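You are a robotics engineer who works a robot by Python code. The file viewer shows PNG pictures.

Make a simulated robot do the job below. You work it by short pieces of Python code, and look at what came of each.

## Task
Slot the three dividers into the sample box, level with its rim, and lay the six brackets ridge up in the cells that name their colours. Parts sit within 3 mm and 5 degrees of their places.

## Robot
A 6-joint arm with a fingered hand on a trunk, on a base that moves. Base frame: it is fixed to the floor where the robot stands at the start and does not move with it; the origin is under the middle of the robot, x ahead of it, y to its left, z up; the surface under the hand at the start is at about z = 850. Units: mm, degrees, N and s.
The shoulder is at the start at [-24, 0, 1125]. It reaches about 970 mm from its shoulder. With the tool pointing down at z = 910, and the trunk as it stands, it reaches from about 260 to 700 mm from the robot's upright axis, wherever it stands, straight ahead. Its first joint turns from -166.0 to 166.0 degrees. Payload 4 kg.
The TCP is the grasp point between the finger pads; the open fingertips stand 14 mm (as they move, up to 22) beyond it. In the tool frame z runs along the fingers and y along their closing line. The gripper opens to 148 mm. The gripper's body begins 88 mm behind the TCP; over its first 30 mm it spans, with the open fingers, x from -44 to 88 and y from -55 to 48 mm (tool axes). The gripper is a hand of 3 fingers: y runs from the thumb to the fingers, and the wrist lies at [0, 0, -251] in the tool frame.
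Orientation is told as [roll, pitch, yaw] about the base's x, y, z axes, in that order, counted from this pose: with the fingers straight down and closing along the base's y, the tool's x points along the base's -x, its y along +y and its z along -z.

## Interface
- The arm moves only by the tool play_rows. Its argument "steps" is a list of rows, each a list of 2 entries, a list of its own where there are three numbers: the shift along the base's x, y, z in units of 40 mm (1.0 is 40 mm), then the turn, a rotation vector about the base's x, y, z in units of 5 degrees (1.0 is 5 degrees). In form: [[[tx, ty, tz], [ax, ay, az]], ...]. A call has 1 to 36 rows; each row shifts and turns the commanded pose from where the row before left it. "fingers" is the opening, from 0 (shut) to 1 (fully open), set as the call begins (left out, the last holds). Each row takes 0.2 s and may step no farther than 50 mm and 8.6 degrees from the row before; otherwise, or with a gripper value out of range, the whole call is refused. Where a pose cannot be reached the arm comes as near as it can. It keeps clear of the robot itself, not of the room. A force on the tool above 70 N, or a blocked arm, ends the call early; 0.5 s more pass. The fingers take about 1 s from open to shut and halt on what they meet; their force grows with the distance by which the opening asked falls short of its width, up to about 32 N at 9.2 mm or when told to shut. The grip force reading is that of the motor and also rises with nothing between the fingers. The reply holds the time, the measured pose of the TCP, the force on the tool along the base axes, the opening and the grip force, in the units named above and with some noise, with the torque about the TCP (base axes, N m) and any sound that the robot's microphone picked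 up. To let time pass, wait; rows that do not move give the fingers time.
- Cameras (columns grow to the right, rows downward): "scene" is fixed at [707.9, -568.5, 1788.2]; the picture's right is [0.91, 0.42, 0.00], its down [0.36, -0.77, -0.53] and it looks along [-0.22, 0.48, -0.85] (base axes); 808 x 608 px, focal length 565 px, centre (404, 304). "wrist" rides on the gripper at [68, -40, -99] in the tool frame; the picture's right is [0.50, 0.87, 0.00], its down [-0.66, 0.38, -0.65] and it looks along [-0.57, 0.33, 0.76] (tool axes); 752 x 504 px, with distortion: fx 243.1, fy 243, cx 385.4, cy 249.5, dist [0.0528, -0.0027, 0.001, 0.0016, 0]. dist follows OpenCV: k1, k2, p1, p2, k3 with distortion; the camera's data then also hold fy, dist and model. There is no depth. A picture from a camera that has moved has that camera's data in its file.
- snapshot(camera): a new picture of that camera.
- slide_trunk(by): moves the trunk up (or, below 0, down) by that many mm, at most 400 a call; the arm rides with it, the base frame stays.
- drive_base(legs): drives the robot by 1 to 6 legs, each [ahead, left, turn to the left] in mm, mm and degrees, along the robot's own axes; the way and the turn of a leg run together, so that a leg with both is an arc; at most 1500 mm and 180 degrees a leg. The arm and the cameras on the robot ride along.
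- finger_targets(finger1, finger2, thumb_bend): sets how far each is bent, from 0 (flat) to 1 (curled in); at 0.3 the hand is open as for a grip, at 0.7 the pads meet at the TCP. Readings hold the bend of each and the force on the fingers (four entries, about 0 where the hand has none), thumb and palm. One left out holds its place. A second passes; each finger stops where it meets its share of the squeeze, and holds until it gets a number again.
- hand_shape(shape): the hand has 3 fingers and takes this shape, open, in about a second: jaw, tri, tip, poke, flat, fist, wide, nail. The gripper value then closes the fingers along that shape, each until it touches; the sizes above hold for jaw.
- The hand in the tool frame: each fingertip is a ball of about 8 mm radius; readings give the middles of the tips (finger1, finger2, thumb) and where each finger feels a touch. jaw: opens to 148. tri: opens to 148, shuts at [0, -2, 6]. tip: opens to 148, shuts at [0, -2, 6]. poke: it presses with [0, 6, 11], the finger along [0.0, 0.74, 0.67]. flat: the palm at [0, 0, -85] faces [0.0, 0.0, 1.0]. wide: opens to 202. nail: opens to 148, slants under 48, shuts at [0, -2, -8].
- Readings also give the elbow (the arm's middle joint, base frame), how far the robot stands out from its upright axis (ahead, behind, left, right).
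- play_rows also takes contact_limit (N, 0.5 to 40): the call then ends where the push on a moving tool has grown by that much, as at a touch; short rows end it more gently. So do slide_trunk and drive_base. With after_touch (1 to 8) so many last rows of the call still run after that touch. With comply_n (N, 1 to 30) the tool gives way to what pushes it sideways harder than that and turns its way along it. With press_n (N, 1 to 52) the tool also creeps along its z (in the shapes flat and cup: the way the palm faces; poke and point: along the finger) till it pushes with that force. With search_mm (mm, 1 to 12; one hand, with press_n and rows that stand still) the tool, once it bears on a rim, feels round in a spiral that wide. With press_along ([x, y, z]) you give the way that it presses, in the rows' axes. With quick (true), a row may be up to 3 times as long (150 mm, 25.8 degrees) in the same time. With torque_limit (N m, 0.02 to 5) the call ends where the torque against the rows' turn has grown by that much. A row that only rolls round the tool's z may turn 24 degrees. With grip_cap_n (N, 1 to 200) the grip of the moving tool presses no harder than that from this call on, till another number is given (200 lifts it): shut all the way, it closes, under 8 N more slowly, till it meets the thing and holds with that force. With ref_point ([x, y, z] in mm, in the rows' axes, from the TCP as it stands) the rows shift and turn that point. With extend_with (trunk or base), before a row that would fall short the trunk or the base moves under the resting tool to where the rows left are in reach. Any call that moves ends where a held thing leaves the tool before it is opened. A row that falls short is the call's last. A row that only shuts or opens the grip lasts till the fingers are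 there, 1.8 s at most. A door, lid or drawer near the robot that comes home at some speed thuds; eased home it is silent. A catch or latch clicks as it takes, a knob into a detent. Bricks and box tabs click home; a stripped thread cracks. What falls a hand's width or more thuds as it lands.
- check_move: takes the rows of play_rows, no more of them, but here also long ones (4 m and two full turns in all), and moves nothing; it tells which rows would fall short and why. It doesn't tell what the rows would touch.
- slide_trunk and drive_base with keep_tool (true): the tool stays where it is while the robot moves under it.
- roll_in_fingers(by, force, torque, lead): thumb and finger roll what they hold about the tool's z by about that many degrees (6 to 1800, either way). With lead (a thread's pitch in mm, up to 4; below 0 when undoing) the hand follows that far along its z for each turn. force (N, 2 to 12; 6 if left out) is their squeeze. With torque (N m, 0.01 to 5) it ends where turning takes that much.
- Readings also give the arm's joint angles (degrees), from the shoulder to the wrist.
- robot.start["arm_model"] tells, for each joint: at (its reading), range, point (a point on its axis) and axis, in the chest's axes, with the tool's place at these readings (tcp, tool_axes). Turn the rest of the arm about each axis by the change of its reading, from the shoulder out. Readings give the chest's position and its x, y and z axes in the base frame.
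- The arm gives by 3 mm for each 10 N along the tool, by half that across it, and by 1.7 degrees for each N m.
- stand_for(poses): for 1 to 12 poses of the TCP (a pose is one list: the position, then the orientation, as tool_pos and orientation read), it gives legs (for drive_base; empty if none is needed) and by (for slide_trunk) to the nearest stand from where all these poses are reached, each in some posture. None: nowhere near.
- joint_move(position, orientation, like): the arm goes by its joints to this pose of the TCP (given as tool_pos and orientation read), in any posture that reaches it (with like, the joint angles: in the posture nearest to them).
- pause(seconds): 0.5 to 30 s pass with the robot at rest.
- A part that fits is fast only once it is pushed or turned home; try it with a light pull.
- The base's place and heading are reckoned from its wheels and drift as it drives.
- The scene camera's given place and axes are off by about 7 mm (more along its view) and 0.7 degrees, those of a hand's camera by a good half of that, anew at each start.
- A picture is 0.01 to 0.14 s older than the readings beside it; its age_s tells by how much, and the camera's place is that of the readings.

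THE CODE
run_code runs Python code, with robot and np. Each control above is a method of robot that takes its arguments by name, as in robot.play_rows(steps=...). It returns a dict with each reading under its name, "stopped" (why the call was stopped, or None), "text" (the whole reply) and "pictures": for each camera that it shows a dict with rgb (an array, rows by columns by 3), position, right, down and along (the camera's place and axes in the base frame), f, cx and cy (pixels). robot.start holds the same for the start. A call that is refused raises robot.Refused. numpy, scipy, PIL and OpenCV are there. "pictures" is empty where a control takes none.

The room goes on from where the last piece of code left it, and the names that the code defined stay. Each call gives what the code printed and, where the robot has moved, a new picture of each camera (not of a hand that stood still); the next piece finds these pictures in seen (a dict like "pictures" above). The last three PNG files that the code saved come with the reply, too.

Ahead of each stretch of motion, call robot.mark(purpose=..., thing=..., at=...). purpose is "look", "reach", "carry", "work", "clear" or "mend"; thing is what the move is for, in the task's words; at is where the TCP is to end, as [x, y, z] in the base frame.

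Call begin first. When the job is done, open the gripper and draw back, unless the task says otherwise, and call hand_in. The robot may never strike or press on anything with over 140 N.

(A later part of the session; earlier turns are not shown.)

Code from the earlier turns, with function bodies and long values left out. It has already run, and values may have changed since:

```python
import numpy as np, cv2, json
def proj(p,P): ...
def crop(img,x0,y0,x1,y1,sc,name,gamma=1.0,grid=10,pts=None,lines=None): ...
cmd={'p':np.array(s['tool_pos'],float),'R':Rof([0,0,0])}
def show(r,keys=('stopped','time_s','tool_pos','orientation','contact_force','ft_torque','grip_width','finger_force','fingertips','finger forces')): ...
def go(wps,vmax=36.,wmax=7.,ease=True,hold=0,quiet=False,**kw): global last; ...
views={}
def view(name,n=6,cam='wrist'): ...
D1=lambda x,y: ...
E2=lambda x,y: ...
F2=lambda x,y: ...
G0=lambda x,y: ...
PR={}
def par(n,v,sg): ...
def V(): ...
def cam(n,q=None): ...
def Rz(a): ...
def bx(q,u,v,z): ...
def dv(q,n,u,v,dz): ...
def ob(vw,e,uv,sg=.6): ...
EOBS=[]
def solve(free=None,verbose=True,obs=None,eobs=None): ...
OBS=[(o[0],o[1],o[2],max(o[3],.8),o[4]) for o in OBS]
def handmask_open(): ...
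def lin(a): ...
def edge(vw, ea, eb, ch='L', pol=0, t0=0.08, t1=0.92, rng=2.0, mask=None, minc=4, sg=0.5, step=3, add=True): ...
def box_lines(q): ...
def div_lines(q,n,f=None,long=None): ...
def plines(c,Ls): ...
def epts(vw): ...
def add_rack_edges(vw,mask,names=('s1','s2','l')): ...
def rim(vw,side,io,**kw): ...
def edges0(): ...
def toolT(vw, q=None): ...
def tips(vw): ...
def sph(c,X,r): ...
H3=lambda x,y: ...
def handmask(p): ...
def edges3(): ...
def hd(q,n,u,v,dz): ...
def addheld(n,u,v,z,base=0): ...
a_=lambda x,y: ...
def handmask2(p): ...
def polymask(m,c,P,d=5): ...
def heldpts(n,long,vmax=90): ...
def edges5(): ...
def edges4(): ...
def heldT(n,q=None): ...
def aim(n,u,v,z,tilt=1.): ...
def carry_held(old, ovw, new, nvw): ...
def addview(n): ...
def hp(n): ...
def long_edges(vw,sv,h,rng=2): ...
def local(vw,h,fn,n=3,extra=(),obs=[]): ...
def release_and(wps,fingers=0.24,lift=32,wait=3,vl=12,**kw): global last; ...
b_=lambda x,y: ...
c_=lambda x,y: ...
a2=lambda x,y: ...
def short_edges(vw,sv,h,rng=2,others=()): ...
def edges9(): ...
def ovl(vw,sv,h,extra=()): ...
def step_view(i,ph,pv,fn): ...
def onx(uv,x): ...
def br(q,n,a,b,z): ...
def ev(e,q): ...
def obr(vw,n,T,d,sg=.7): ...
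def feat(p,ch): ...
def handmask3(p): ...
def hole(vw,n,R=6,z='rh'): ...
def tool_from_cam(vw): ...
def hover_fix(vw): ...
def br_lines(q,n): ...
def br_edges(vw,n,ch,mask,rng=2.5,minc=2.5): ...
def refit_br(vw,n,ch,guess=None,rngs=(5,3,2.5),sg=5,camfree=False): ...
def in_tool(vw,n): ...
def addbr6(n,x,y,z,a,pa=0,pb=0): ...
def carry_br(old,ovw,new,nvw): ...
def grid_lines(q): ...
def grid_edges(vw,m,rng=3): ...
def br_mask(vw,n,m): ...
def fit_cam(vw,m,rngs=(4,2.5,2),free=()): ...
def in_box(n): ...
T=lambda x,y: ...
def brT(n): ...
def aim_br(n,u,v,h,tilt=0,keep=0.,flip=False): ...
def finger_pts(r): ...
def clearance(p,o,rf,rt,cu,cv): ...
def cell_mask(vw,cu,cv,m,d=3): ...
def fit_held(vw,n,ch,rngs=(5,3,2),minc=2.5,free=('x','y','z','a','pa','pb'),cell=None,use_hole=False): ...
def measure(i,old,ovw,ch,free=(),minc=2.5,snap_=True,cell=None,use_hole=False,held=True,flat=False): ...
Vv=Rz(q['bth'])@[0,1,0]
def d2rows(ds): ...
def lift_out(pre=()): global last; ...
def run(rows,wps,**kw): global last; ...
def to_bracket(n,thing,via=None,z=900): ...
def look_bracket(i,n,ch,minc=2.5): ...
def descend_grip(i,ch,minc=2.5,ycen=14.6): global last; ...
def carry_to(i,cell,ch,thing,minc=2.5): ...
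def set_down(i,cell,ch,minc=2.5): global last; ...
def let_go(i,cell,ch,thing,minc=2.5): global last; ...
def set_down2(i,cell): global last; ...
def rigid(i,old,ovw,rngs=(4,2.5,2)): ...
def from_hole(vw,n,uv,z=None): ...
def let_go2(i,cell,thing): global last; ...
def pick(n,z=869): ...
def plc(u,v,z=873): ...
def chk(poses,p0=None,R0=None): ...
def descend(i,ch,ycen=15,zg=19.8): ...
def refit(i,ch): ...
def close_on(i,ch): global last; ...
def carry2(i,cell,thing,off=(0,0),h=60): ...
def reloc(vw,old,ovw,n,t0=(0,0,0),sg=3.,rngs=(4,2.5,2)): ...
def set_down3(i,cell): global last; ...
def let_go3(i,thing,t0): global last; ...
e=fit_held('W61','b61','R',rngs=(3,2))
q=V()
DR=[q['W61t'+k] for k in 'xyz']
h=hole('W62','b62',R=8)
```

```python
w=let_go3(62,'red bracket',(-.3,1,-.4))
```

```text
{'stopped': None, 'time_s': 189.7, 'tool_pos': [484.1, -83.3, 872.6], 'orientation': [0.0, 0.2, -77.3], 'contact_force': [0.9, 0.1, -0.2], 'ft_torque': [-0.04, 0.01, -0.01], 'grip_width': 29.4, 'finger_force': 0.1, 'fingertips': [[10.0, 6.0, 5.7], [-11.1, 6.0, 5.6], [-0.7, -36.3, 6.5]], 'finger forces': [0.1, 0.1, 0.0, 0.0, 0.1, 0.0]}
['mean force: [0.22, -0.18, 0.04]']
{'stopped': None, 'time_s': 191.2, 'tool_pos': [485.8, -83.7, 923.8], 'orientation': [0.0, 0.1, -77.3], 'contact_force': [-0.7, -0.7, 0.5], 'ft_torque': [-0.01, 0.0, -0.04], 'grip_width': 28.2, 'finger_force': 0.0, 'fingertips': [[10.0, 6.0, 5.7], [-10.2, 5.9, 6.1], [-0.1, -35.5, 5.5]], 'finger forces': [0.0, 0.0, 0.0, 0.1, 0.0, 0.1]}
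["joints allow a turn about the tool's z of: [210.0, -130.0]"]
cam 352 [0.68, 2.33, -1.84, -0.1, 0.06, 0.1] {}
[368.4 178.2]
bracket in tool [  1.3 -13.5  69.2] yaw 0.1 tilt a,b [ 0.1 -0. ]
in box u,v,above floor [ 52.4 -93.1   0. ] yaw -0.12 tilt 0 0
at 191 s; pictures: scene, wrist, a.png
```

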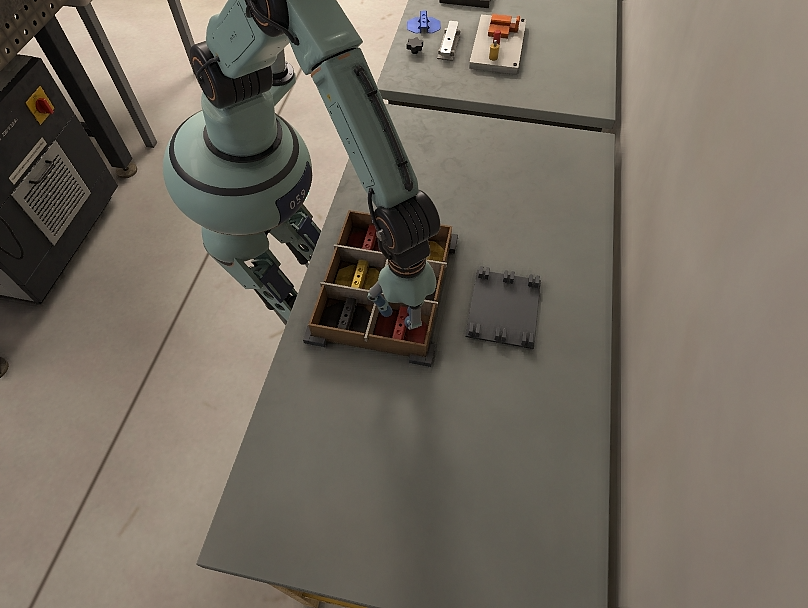

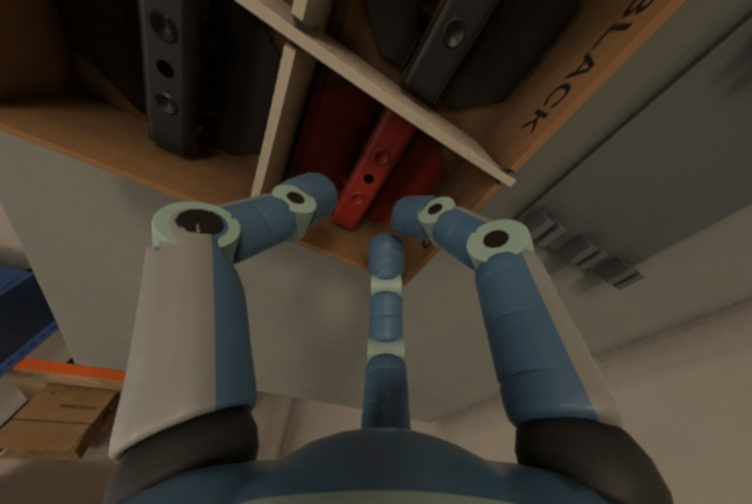

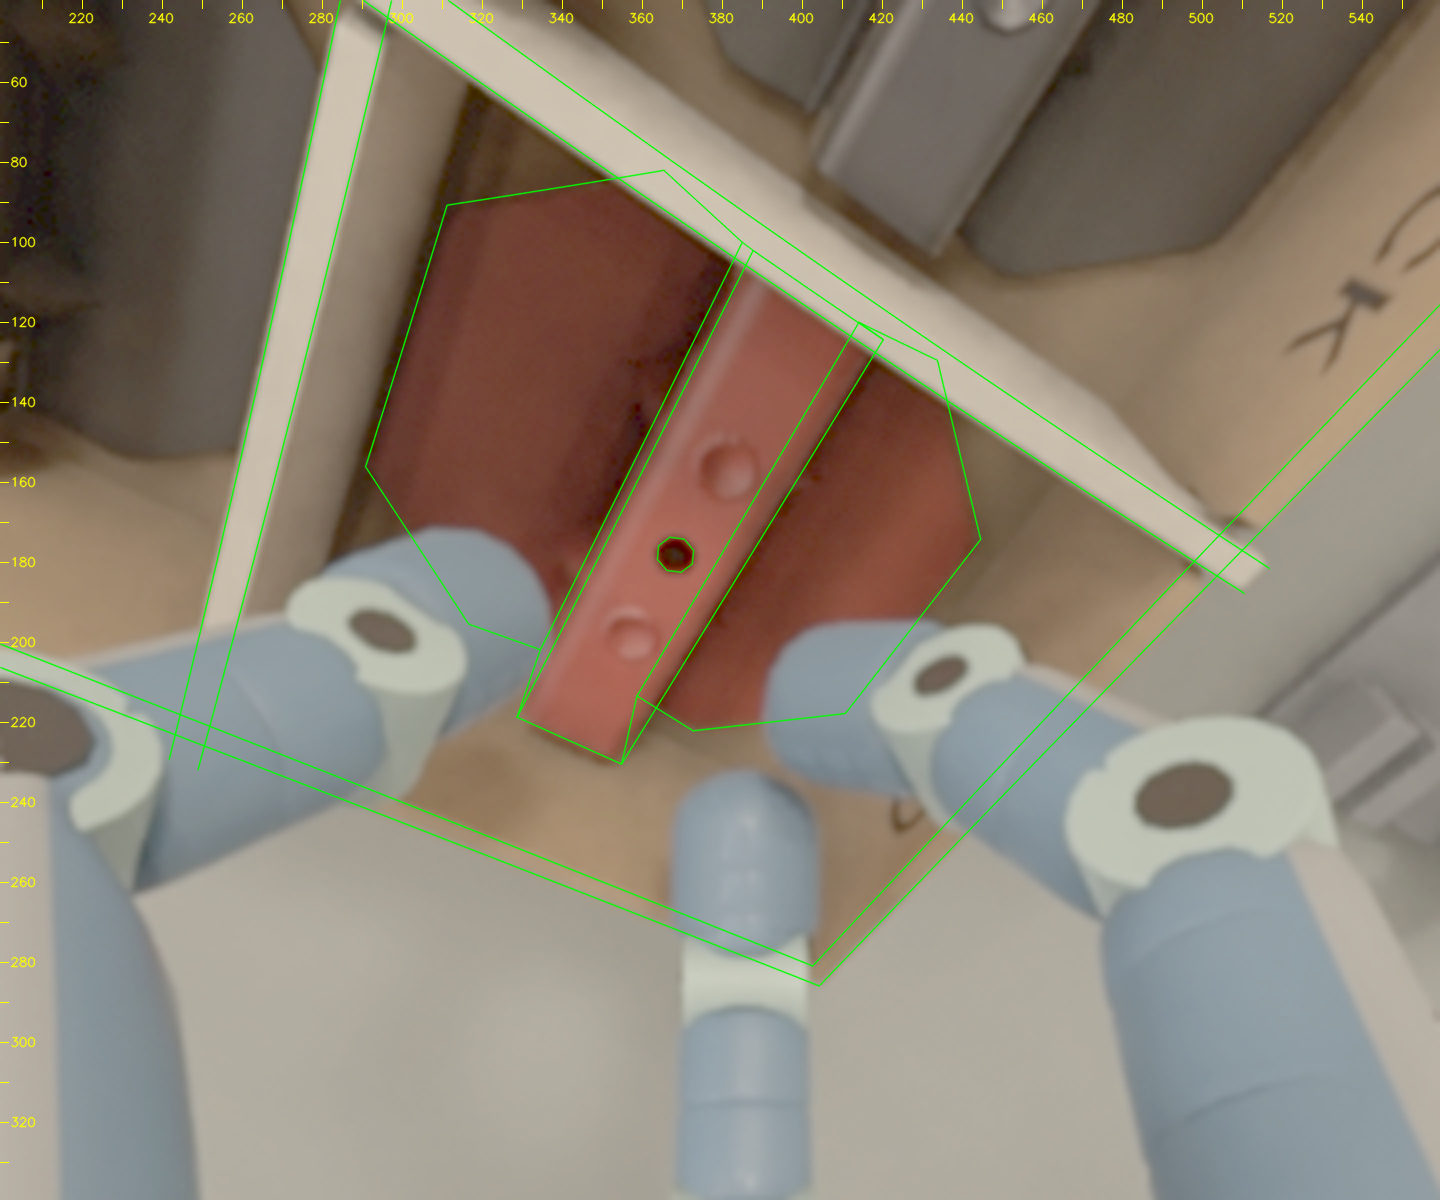

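```python
e=np.array([372.,95.,1045.]); p0=cmd['p'].copy()
robot.mark(purpose='clear',thing='sample box',at=e.tolist())
p1=p0+(e-p0)*.1; p1[2]=962
print(chk([[*p1,0,0,-77.3],[*e,0,0,-77.3]]))
go([(p1,[0,0,-77.3])],vmax=22,ease=False)
go([(e,[0,0,-77.3])],vmax=32,fingers=1.0)
view('W64'); view('S64',cam='scene'); addview('W64'); q=V()
crop(views['S64'],290,195,480,375,7,'b.png',.7)
crop(views['W64'],200,0,600,300,4,'a.png',.6,lines=plines(cam('W64'),grid_lines(q)))
```

```text
every row is in reach
fingertips at the last pose, as now bent (base frame): [[375.0, 106.0, 1039.0], [380.0, 86.0, 1039.0], [337.0, 87.0, 1039.0]]
{'stopped': None, 'time_s': 192.1, 'tool_pos': [475.5, -64.7, 963.0], 'orientation': [0.0, 0.1, -77.3], 'contact_force': [0.4, -0.7, 0.1], 'ft_torque': [0.01, 0.0, 0.03], 'grip_width': 28.2, 'finger_force': 0.0, 'fingertips': [[10.0, 6.0, 5.7], [-10.2, 5.9, 6.1], [-0.1, -35.5, 5.5]], 'finger forces': [0.0, 0.0, 0.0, 0.0, 0.0, 0.1]}
["joints allow a turn about the tool's z of: [210.0, -130.0]"]
{'stopped': None, 'time_s': 194.2, 'tool_pos': [371.2, 95.6, 1044.4], 'orientation': [0.0, 0.1, -77.3], 'contact_force': [0.2, 0.1, 0.0], 'ft_torque': [-0.04, 0.0, -0.01], 'grip_width': 148.1, 'finger_force': 0.1, 'fingertips': [[72.1, 41.1, 5.5], [-71.4, 41.1, 6.4], [-0.3, -82.3, 6.2]], 'finger forces': [0.0, 0.1, 0.1, 0.0, 0.1, 0.1]}
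["joints allow a turn about the tool's z of: [190.0, -140.0]"]
at 194 s; pictures: scene, wrist, b.png, a.png
```

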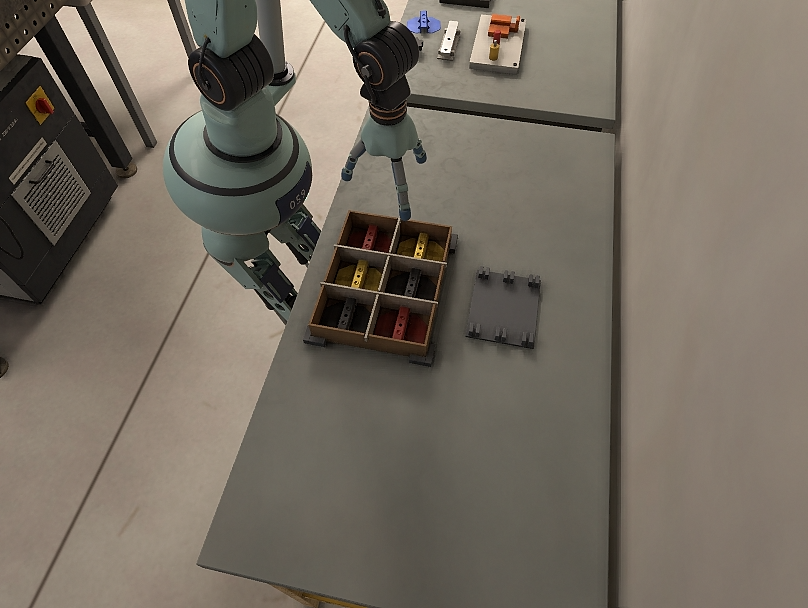

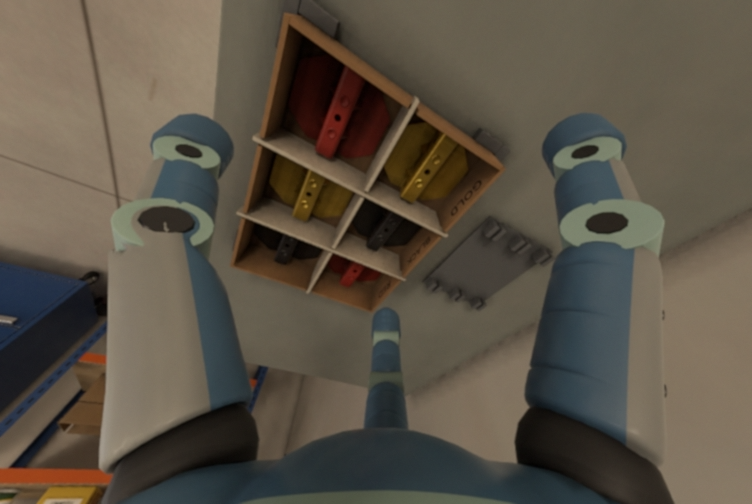

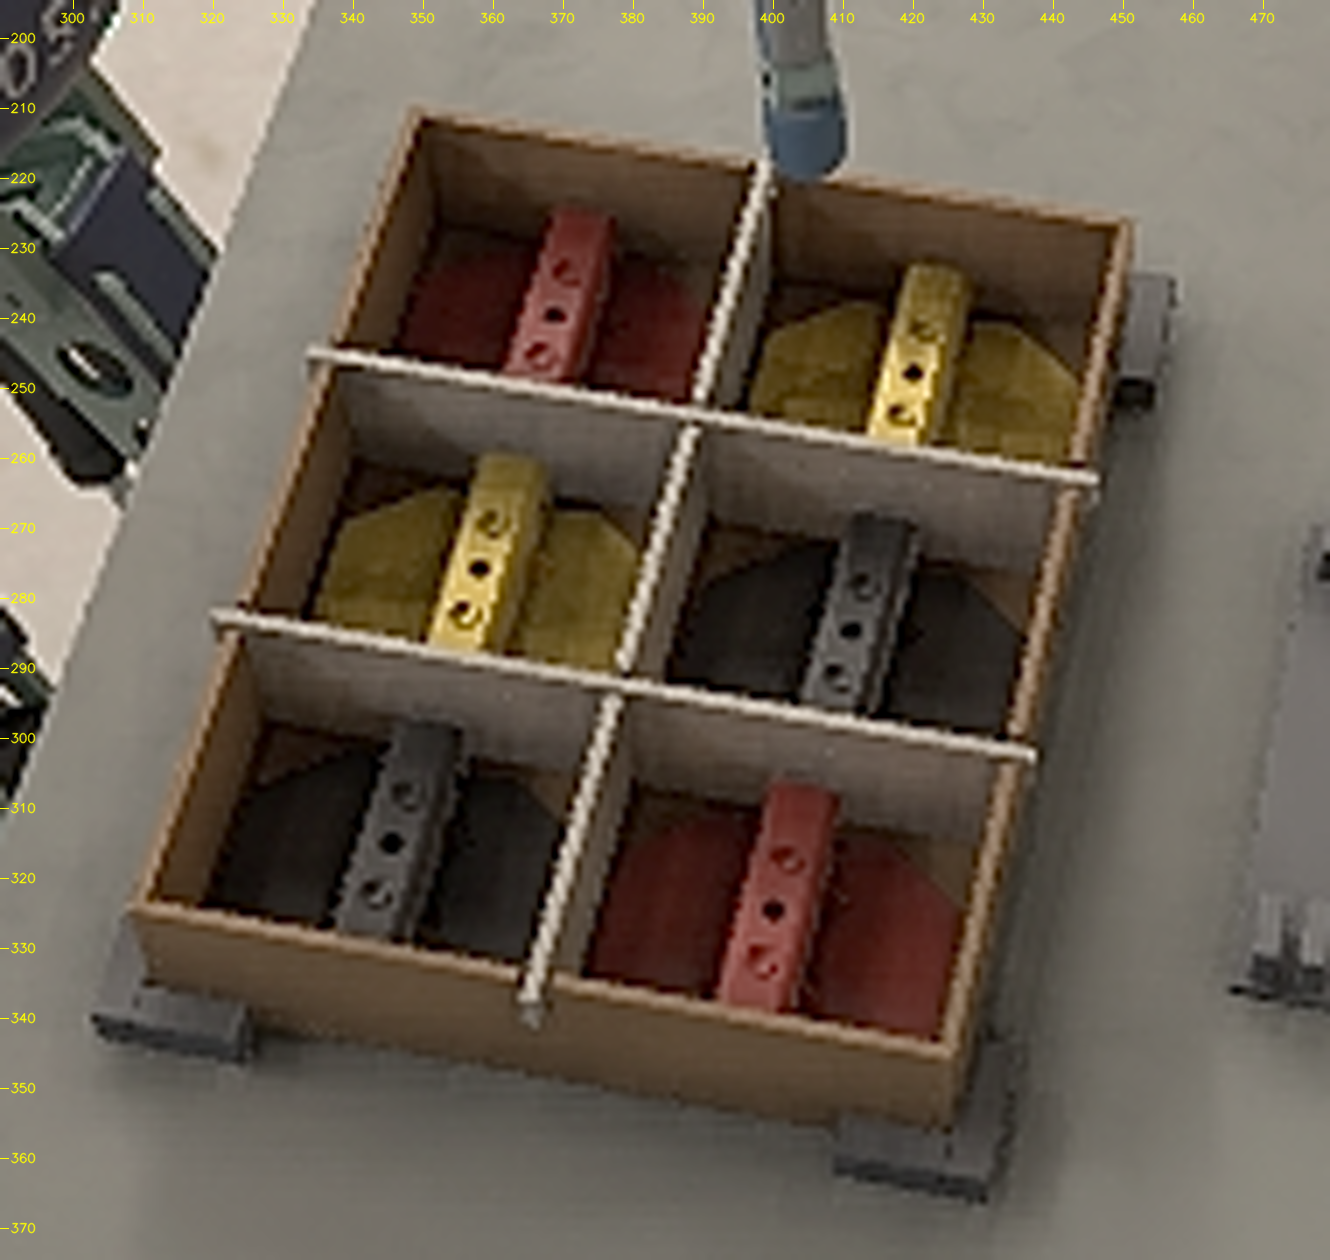

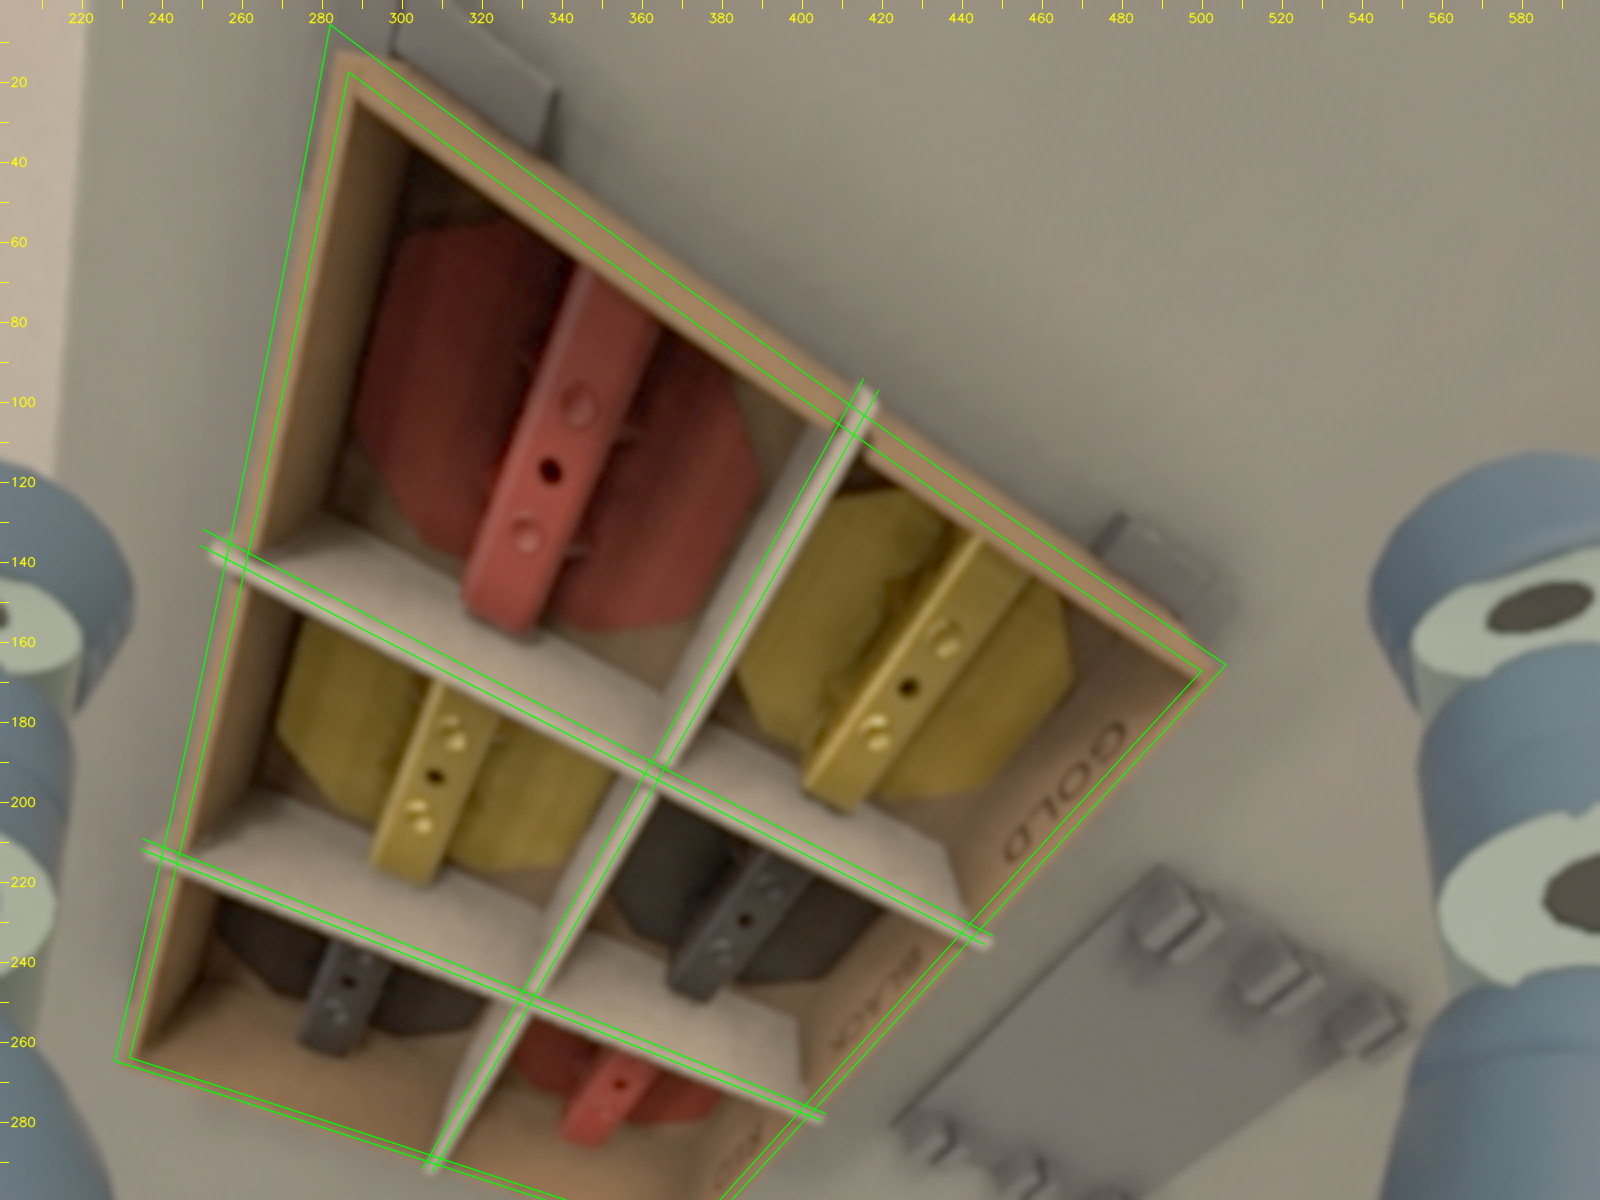

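```python
vw='W64'
for k,v in zip('xyz',(0.3,2.5,0)): PR[vw+'t'+k]=[v,v,2.5]
for k in 'xyz': PR[vw+'r'+k][2]=.3
m=handmask3(views[vw]); e1=fit_cam(vw,m,rngs=(3,2,1.5,1.5))
q=V()
cells={'red NL':(-54,94),'gold FL':(54,94),'gold NM':(-54,0),'black FM':(54,0),'black NR':(-54,-94),'red FR':(54,-94)}
L=[]
for j,(nm,(u,v)) in enumerate(cells.items()):
    n=f'f{j}'; addbr6(n,*bx(q,u,v,q['zf']),q['bth']); out=[]
    for vv in('W64','S64'):
        addbr6(n,*bx(q,u,v,q['zf']),q['bth'])
        c=cam(vv); u0=proj(c,br(V(),n,0,0,q['rh']))[0]; x,y=np.round(u0).astype(int); R=3
        a=c['rgb'][y-R:y+R+1,x-R:x+R+1].astype(float).sum(2); bg=np.percentile(a,75); wgt=np.clip((bg+a.min())/2+ (bg-a.min())*.15-a,0,None)
        yy,xx=np.mgrid[-R:R+1,-R:R+1]; h=np.array([x+(wgt*xx).sum()/wgt.sum(),y+(wgt*yy).sum()/wgt.sum()])
        ob(vv,f"br('{n}',0,0,rh)",h,.2); o_=[OBS.pop()]; EOBS.clear(); solve(free=[n+'x',n+'y'],obs=o_,verbose=False)
        qq=V(); w=Rz(-qq['bth'])@[qq[n+'x']-qq['bx'],qq[n+'y']-qq['by'],0]; out.append(np.round(w[:2]-[u,v],1))
        if vv=='W64': L+=br_lines(qq,n)
    print(nm,'offset wrist',out[0],'scene',out[1])
print({k:round(float(q[k]),2) for k in q if k[:2] in('hL','hA','hB')}, q.get('zr'))
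crop(views[vw],200,0,560,330,4,'a.png',.6,lines=plines(cam(vw),grid_lines(q)+L))
```

```text
cam 584 [-2.14, 2.08, -0.34, -0.03, 0.01, 0.01] {}
red NL offset wrist [-1.2  0.4] scene [ 0.9 -0.7]
gold FL offset wrist [-0.7  0.6] scene [1.6 0.3]
gold NM offset wrist [0.  0.5] scene [ 1.3 -0.6]
black FM offset wrist [0.  1.1] scene [ 1. -0.]
black NR offset wrist [-0.7  0.7] scene [ 0.4 -0.2]
red FR offset wrist [-0.8  0.5] scene [-1.2  0.1]
{'hLu': -0.49, 'hLv': -0.03, 'hLz': -0.17, 'hLru': -0.01, 'hLrv': 1.09, 'hLrz': 0.07, 'hAu': -0.3, 'hAv': 46.71, 'hAz': 0.0, 'hAru': 0.0, 'hArv': 0.0, 'hArz': 0.0, 'hBu': -0.3, 'hBv': -47.12, 'hBz': 0.0, 'hBru': 0.0, 'hBrv': 0.0, 'hBrz': 0.0} 901.3053436187654
at 194 s; pictures: a.png
```

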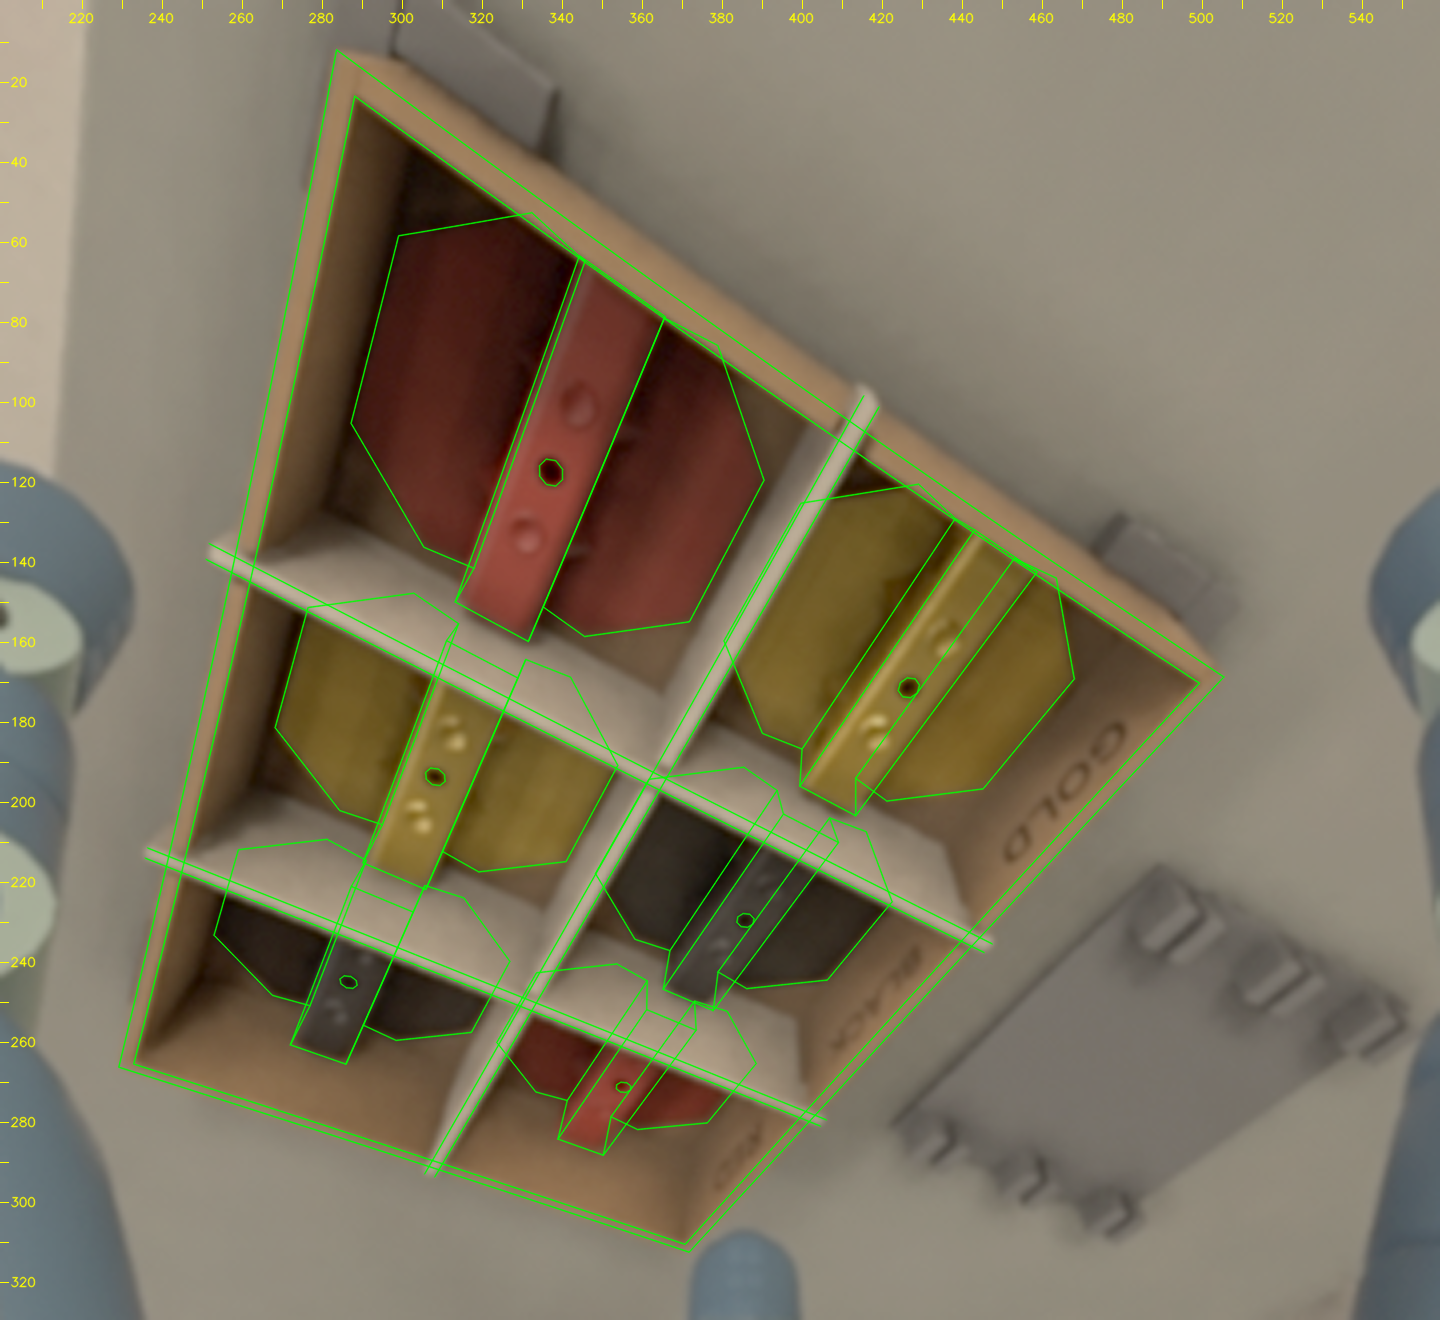

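```python
crop(views['S0'],290,195,480,375,6,'a.png',.6)
crop(views['S1'],290,195,480,375,6,'b.png',.6)
crop(views['W0'],0,0,752,504,2,'c.png',.6)
```

```text
at 194 s; pictures: a.png, b.png, c.png
```

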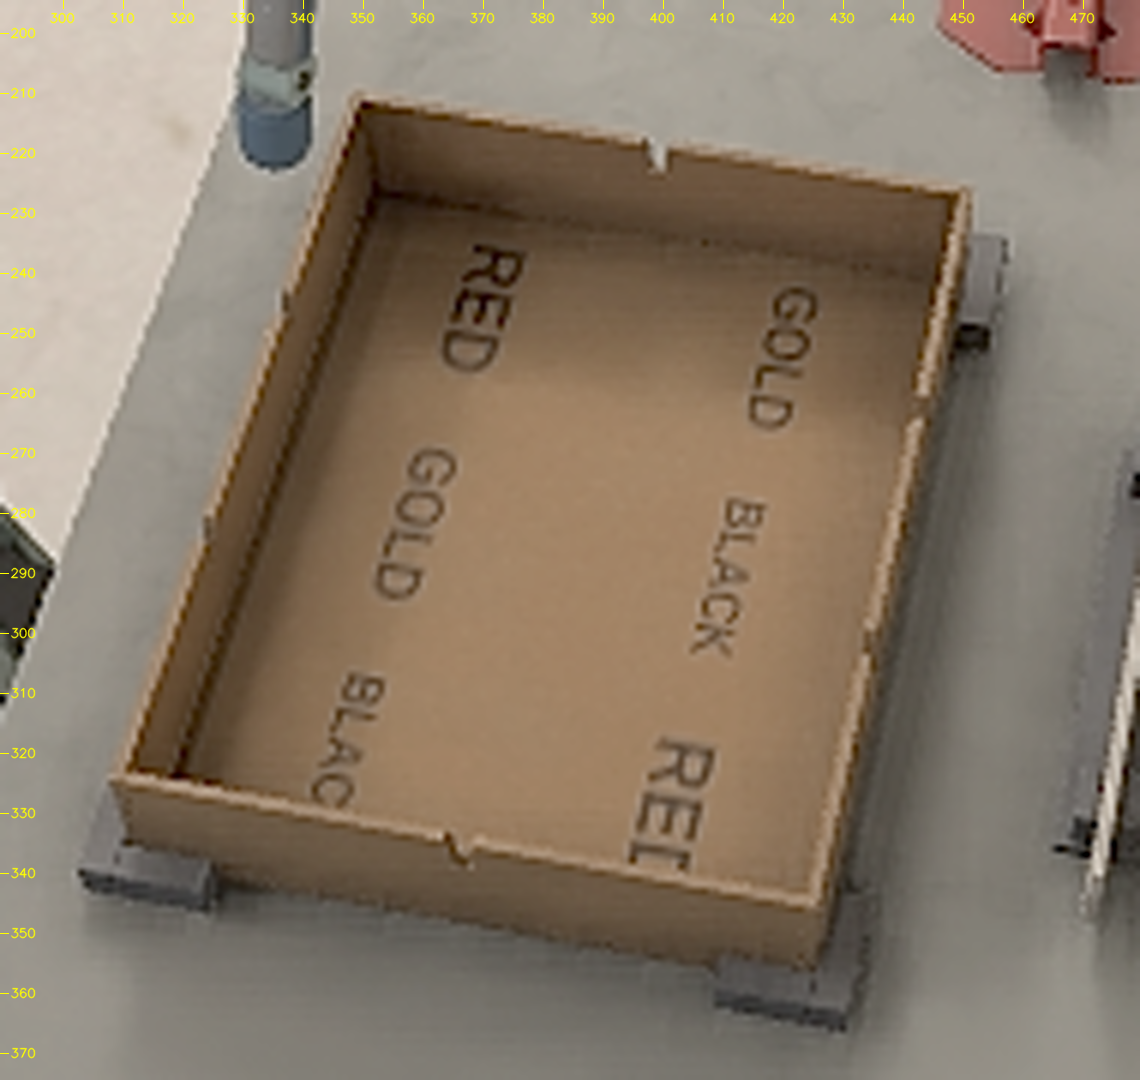

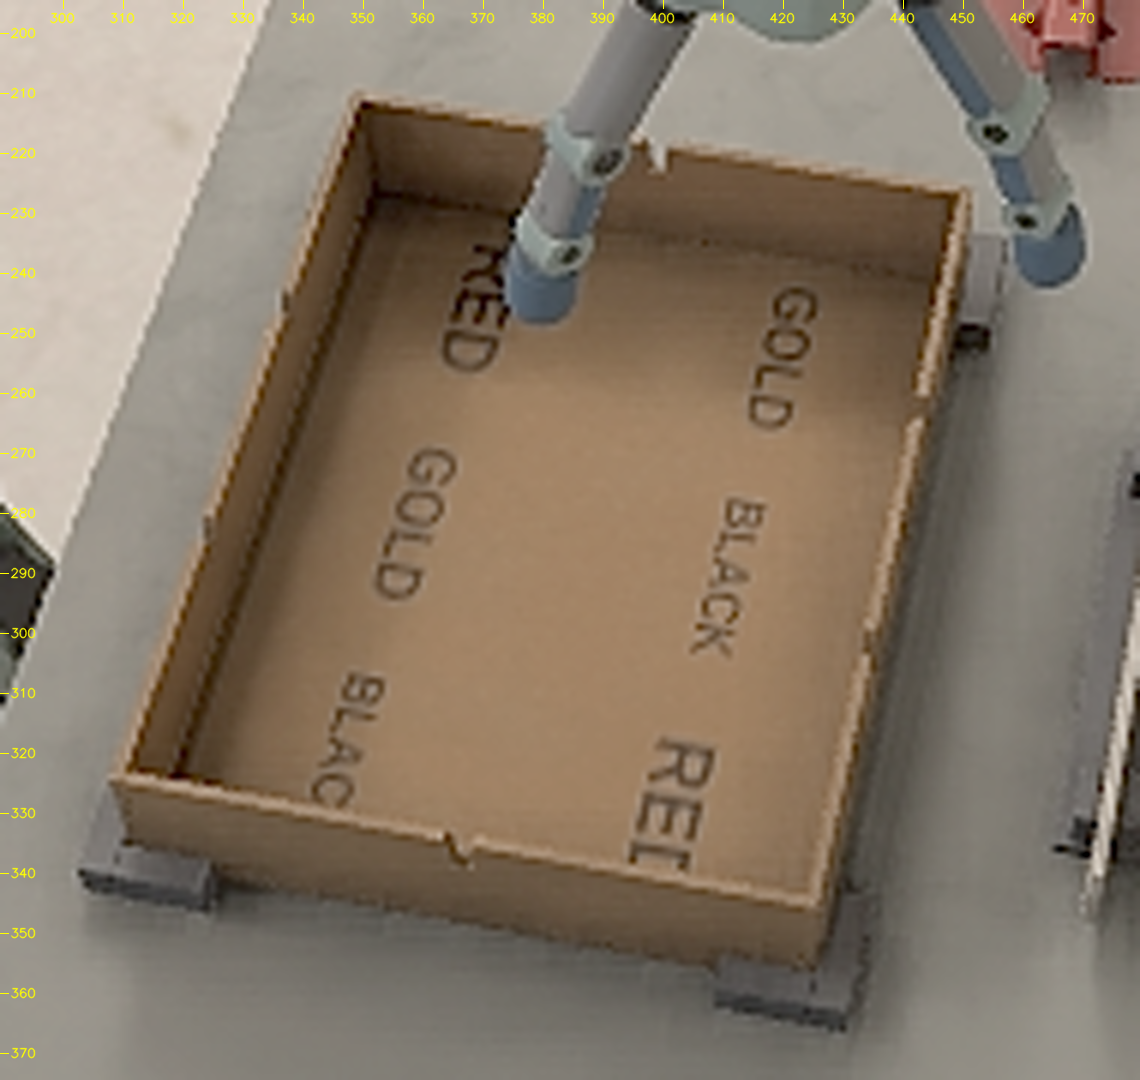

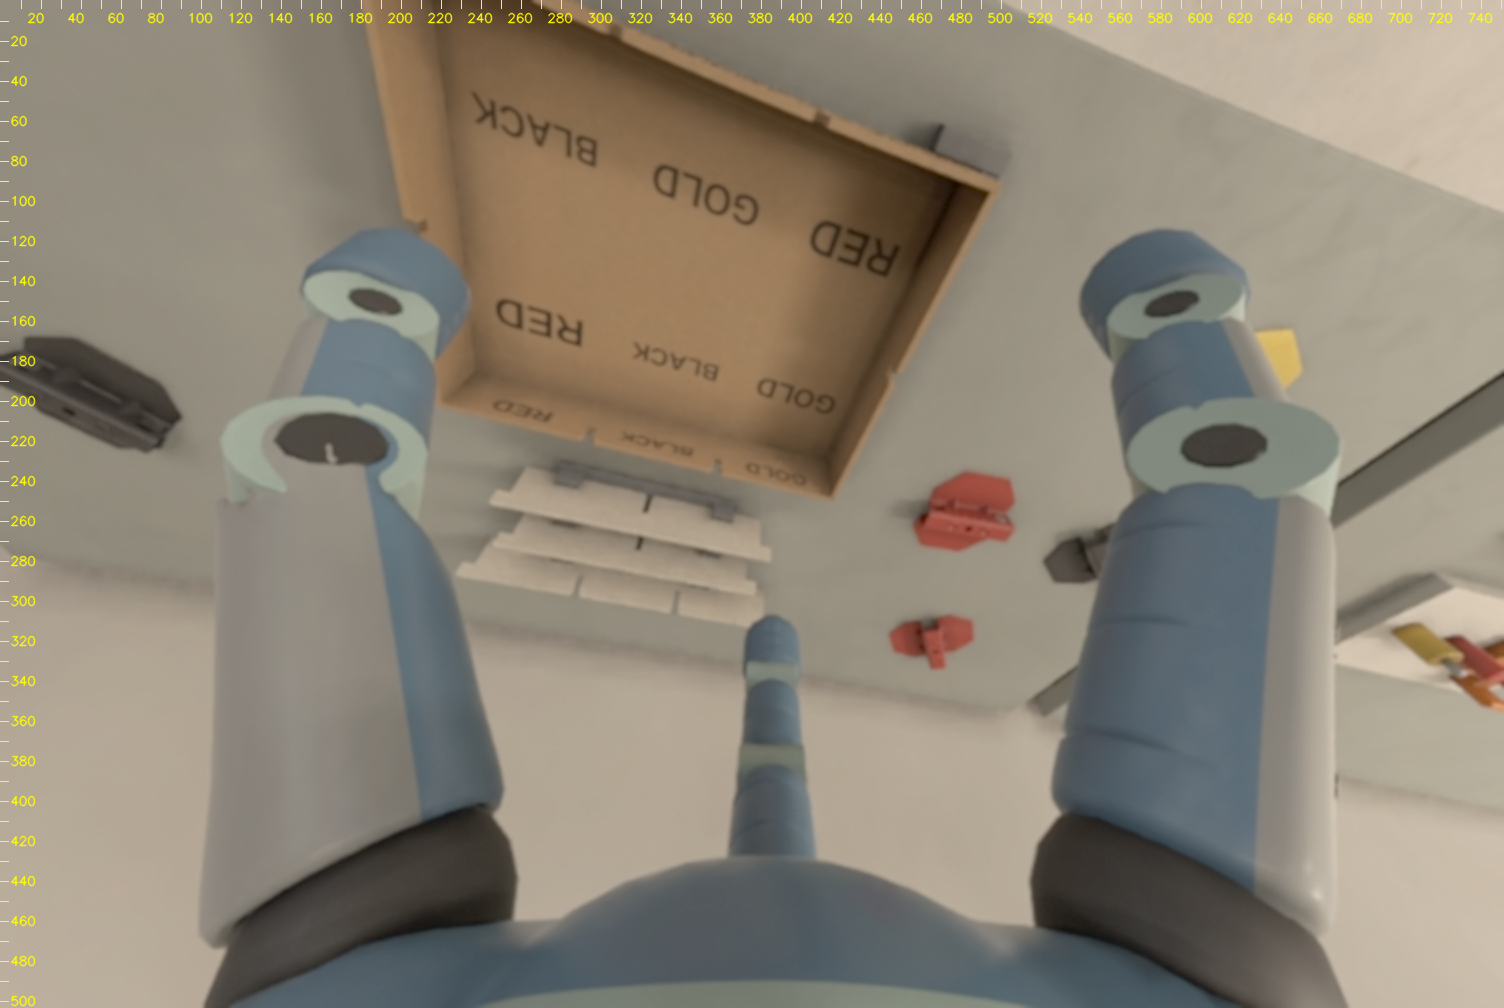

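Request:
hand_in()

```text
Handed in.
```

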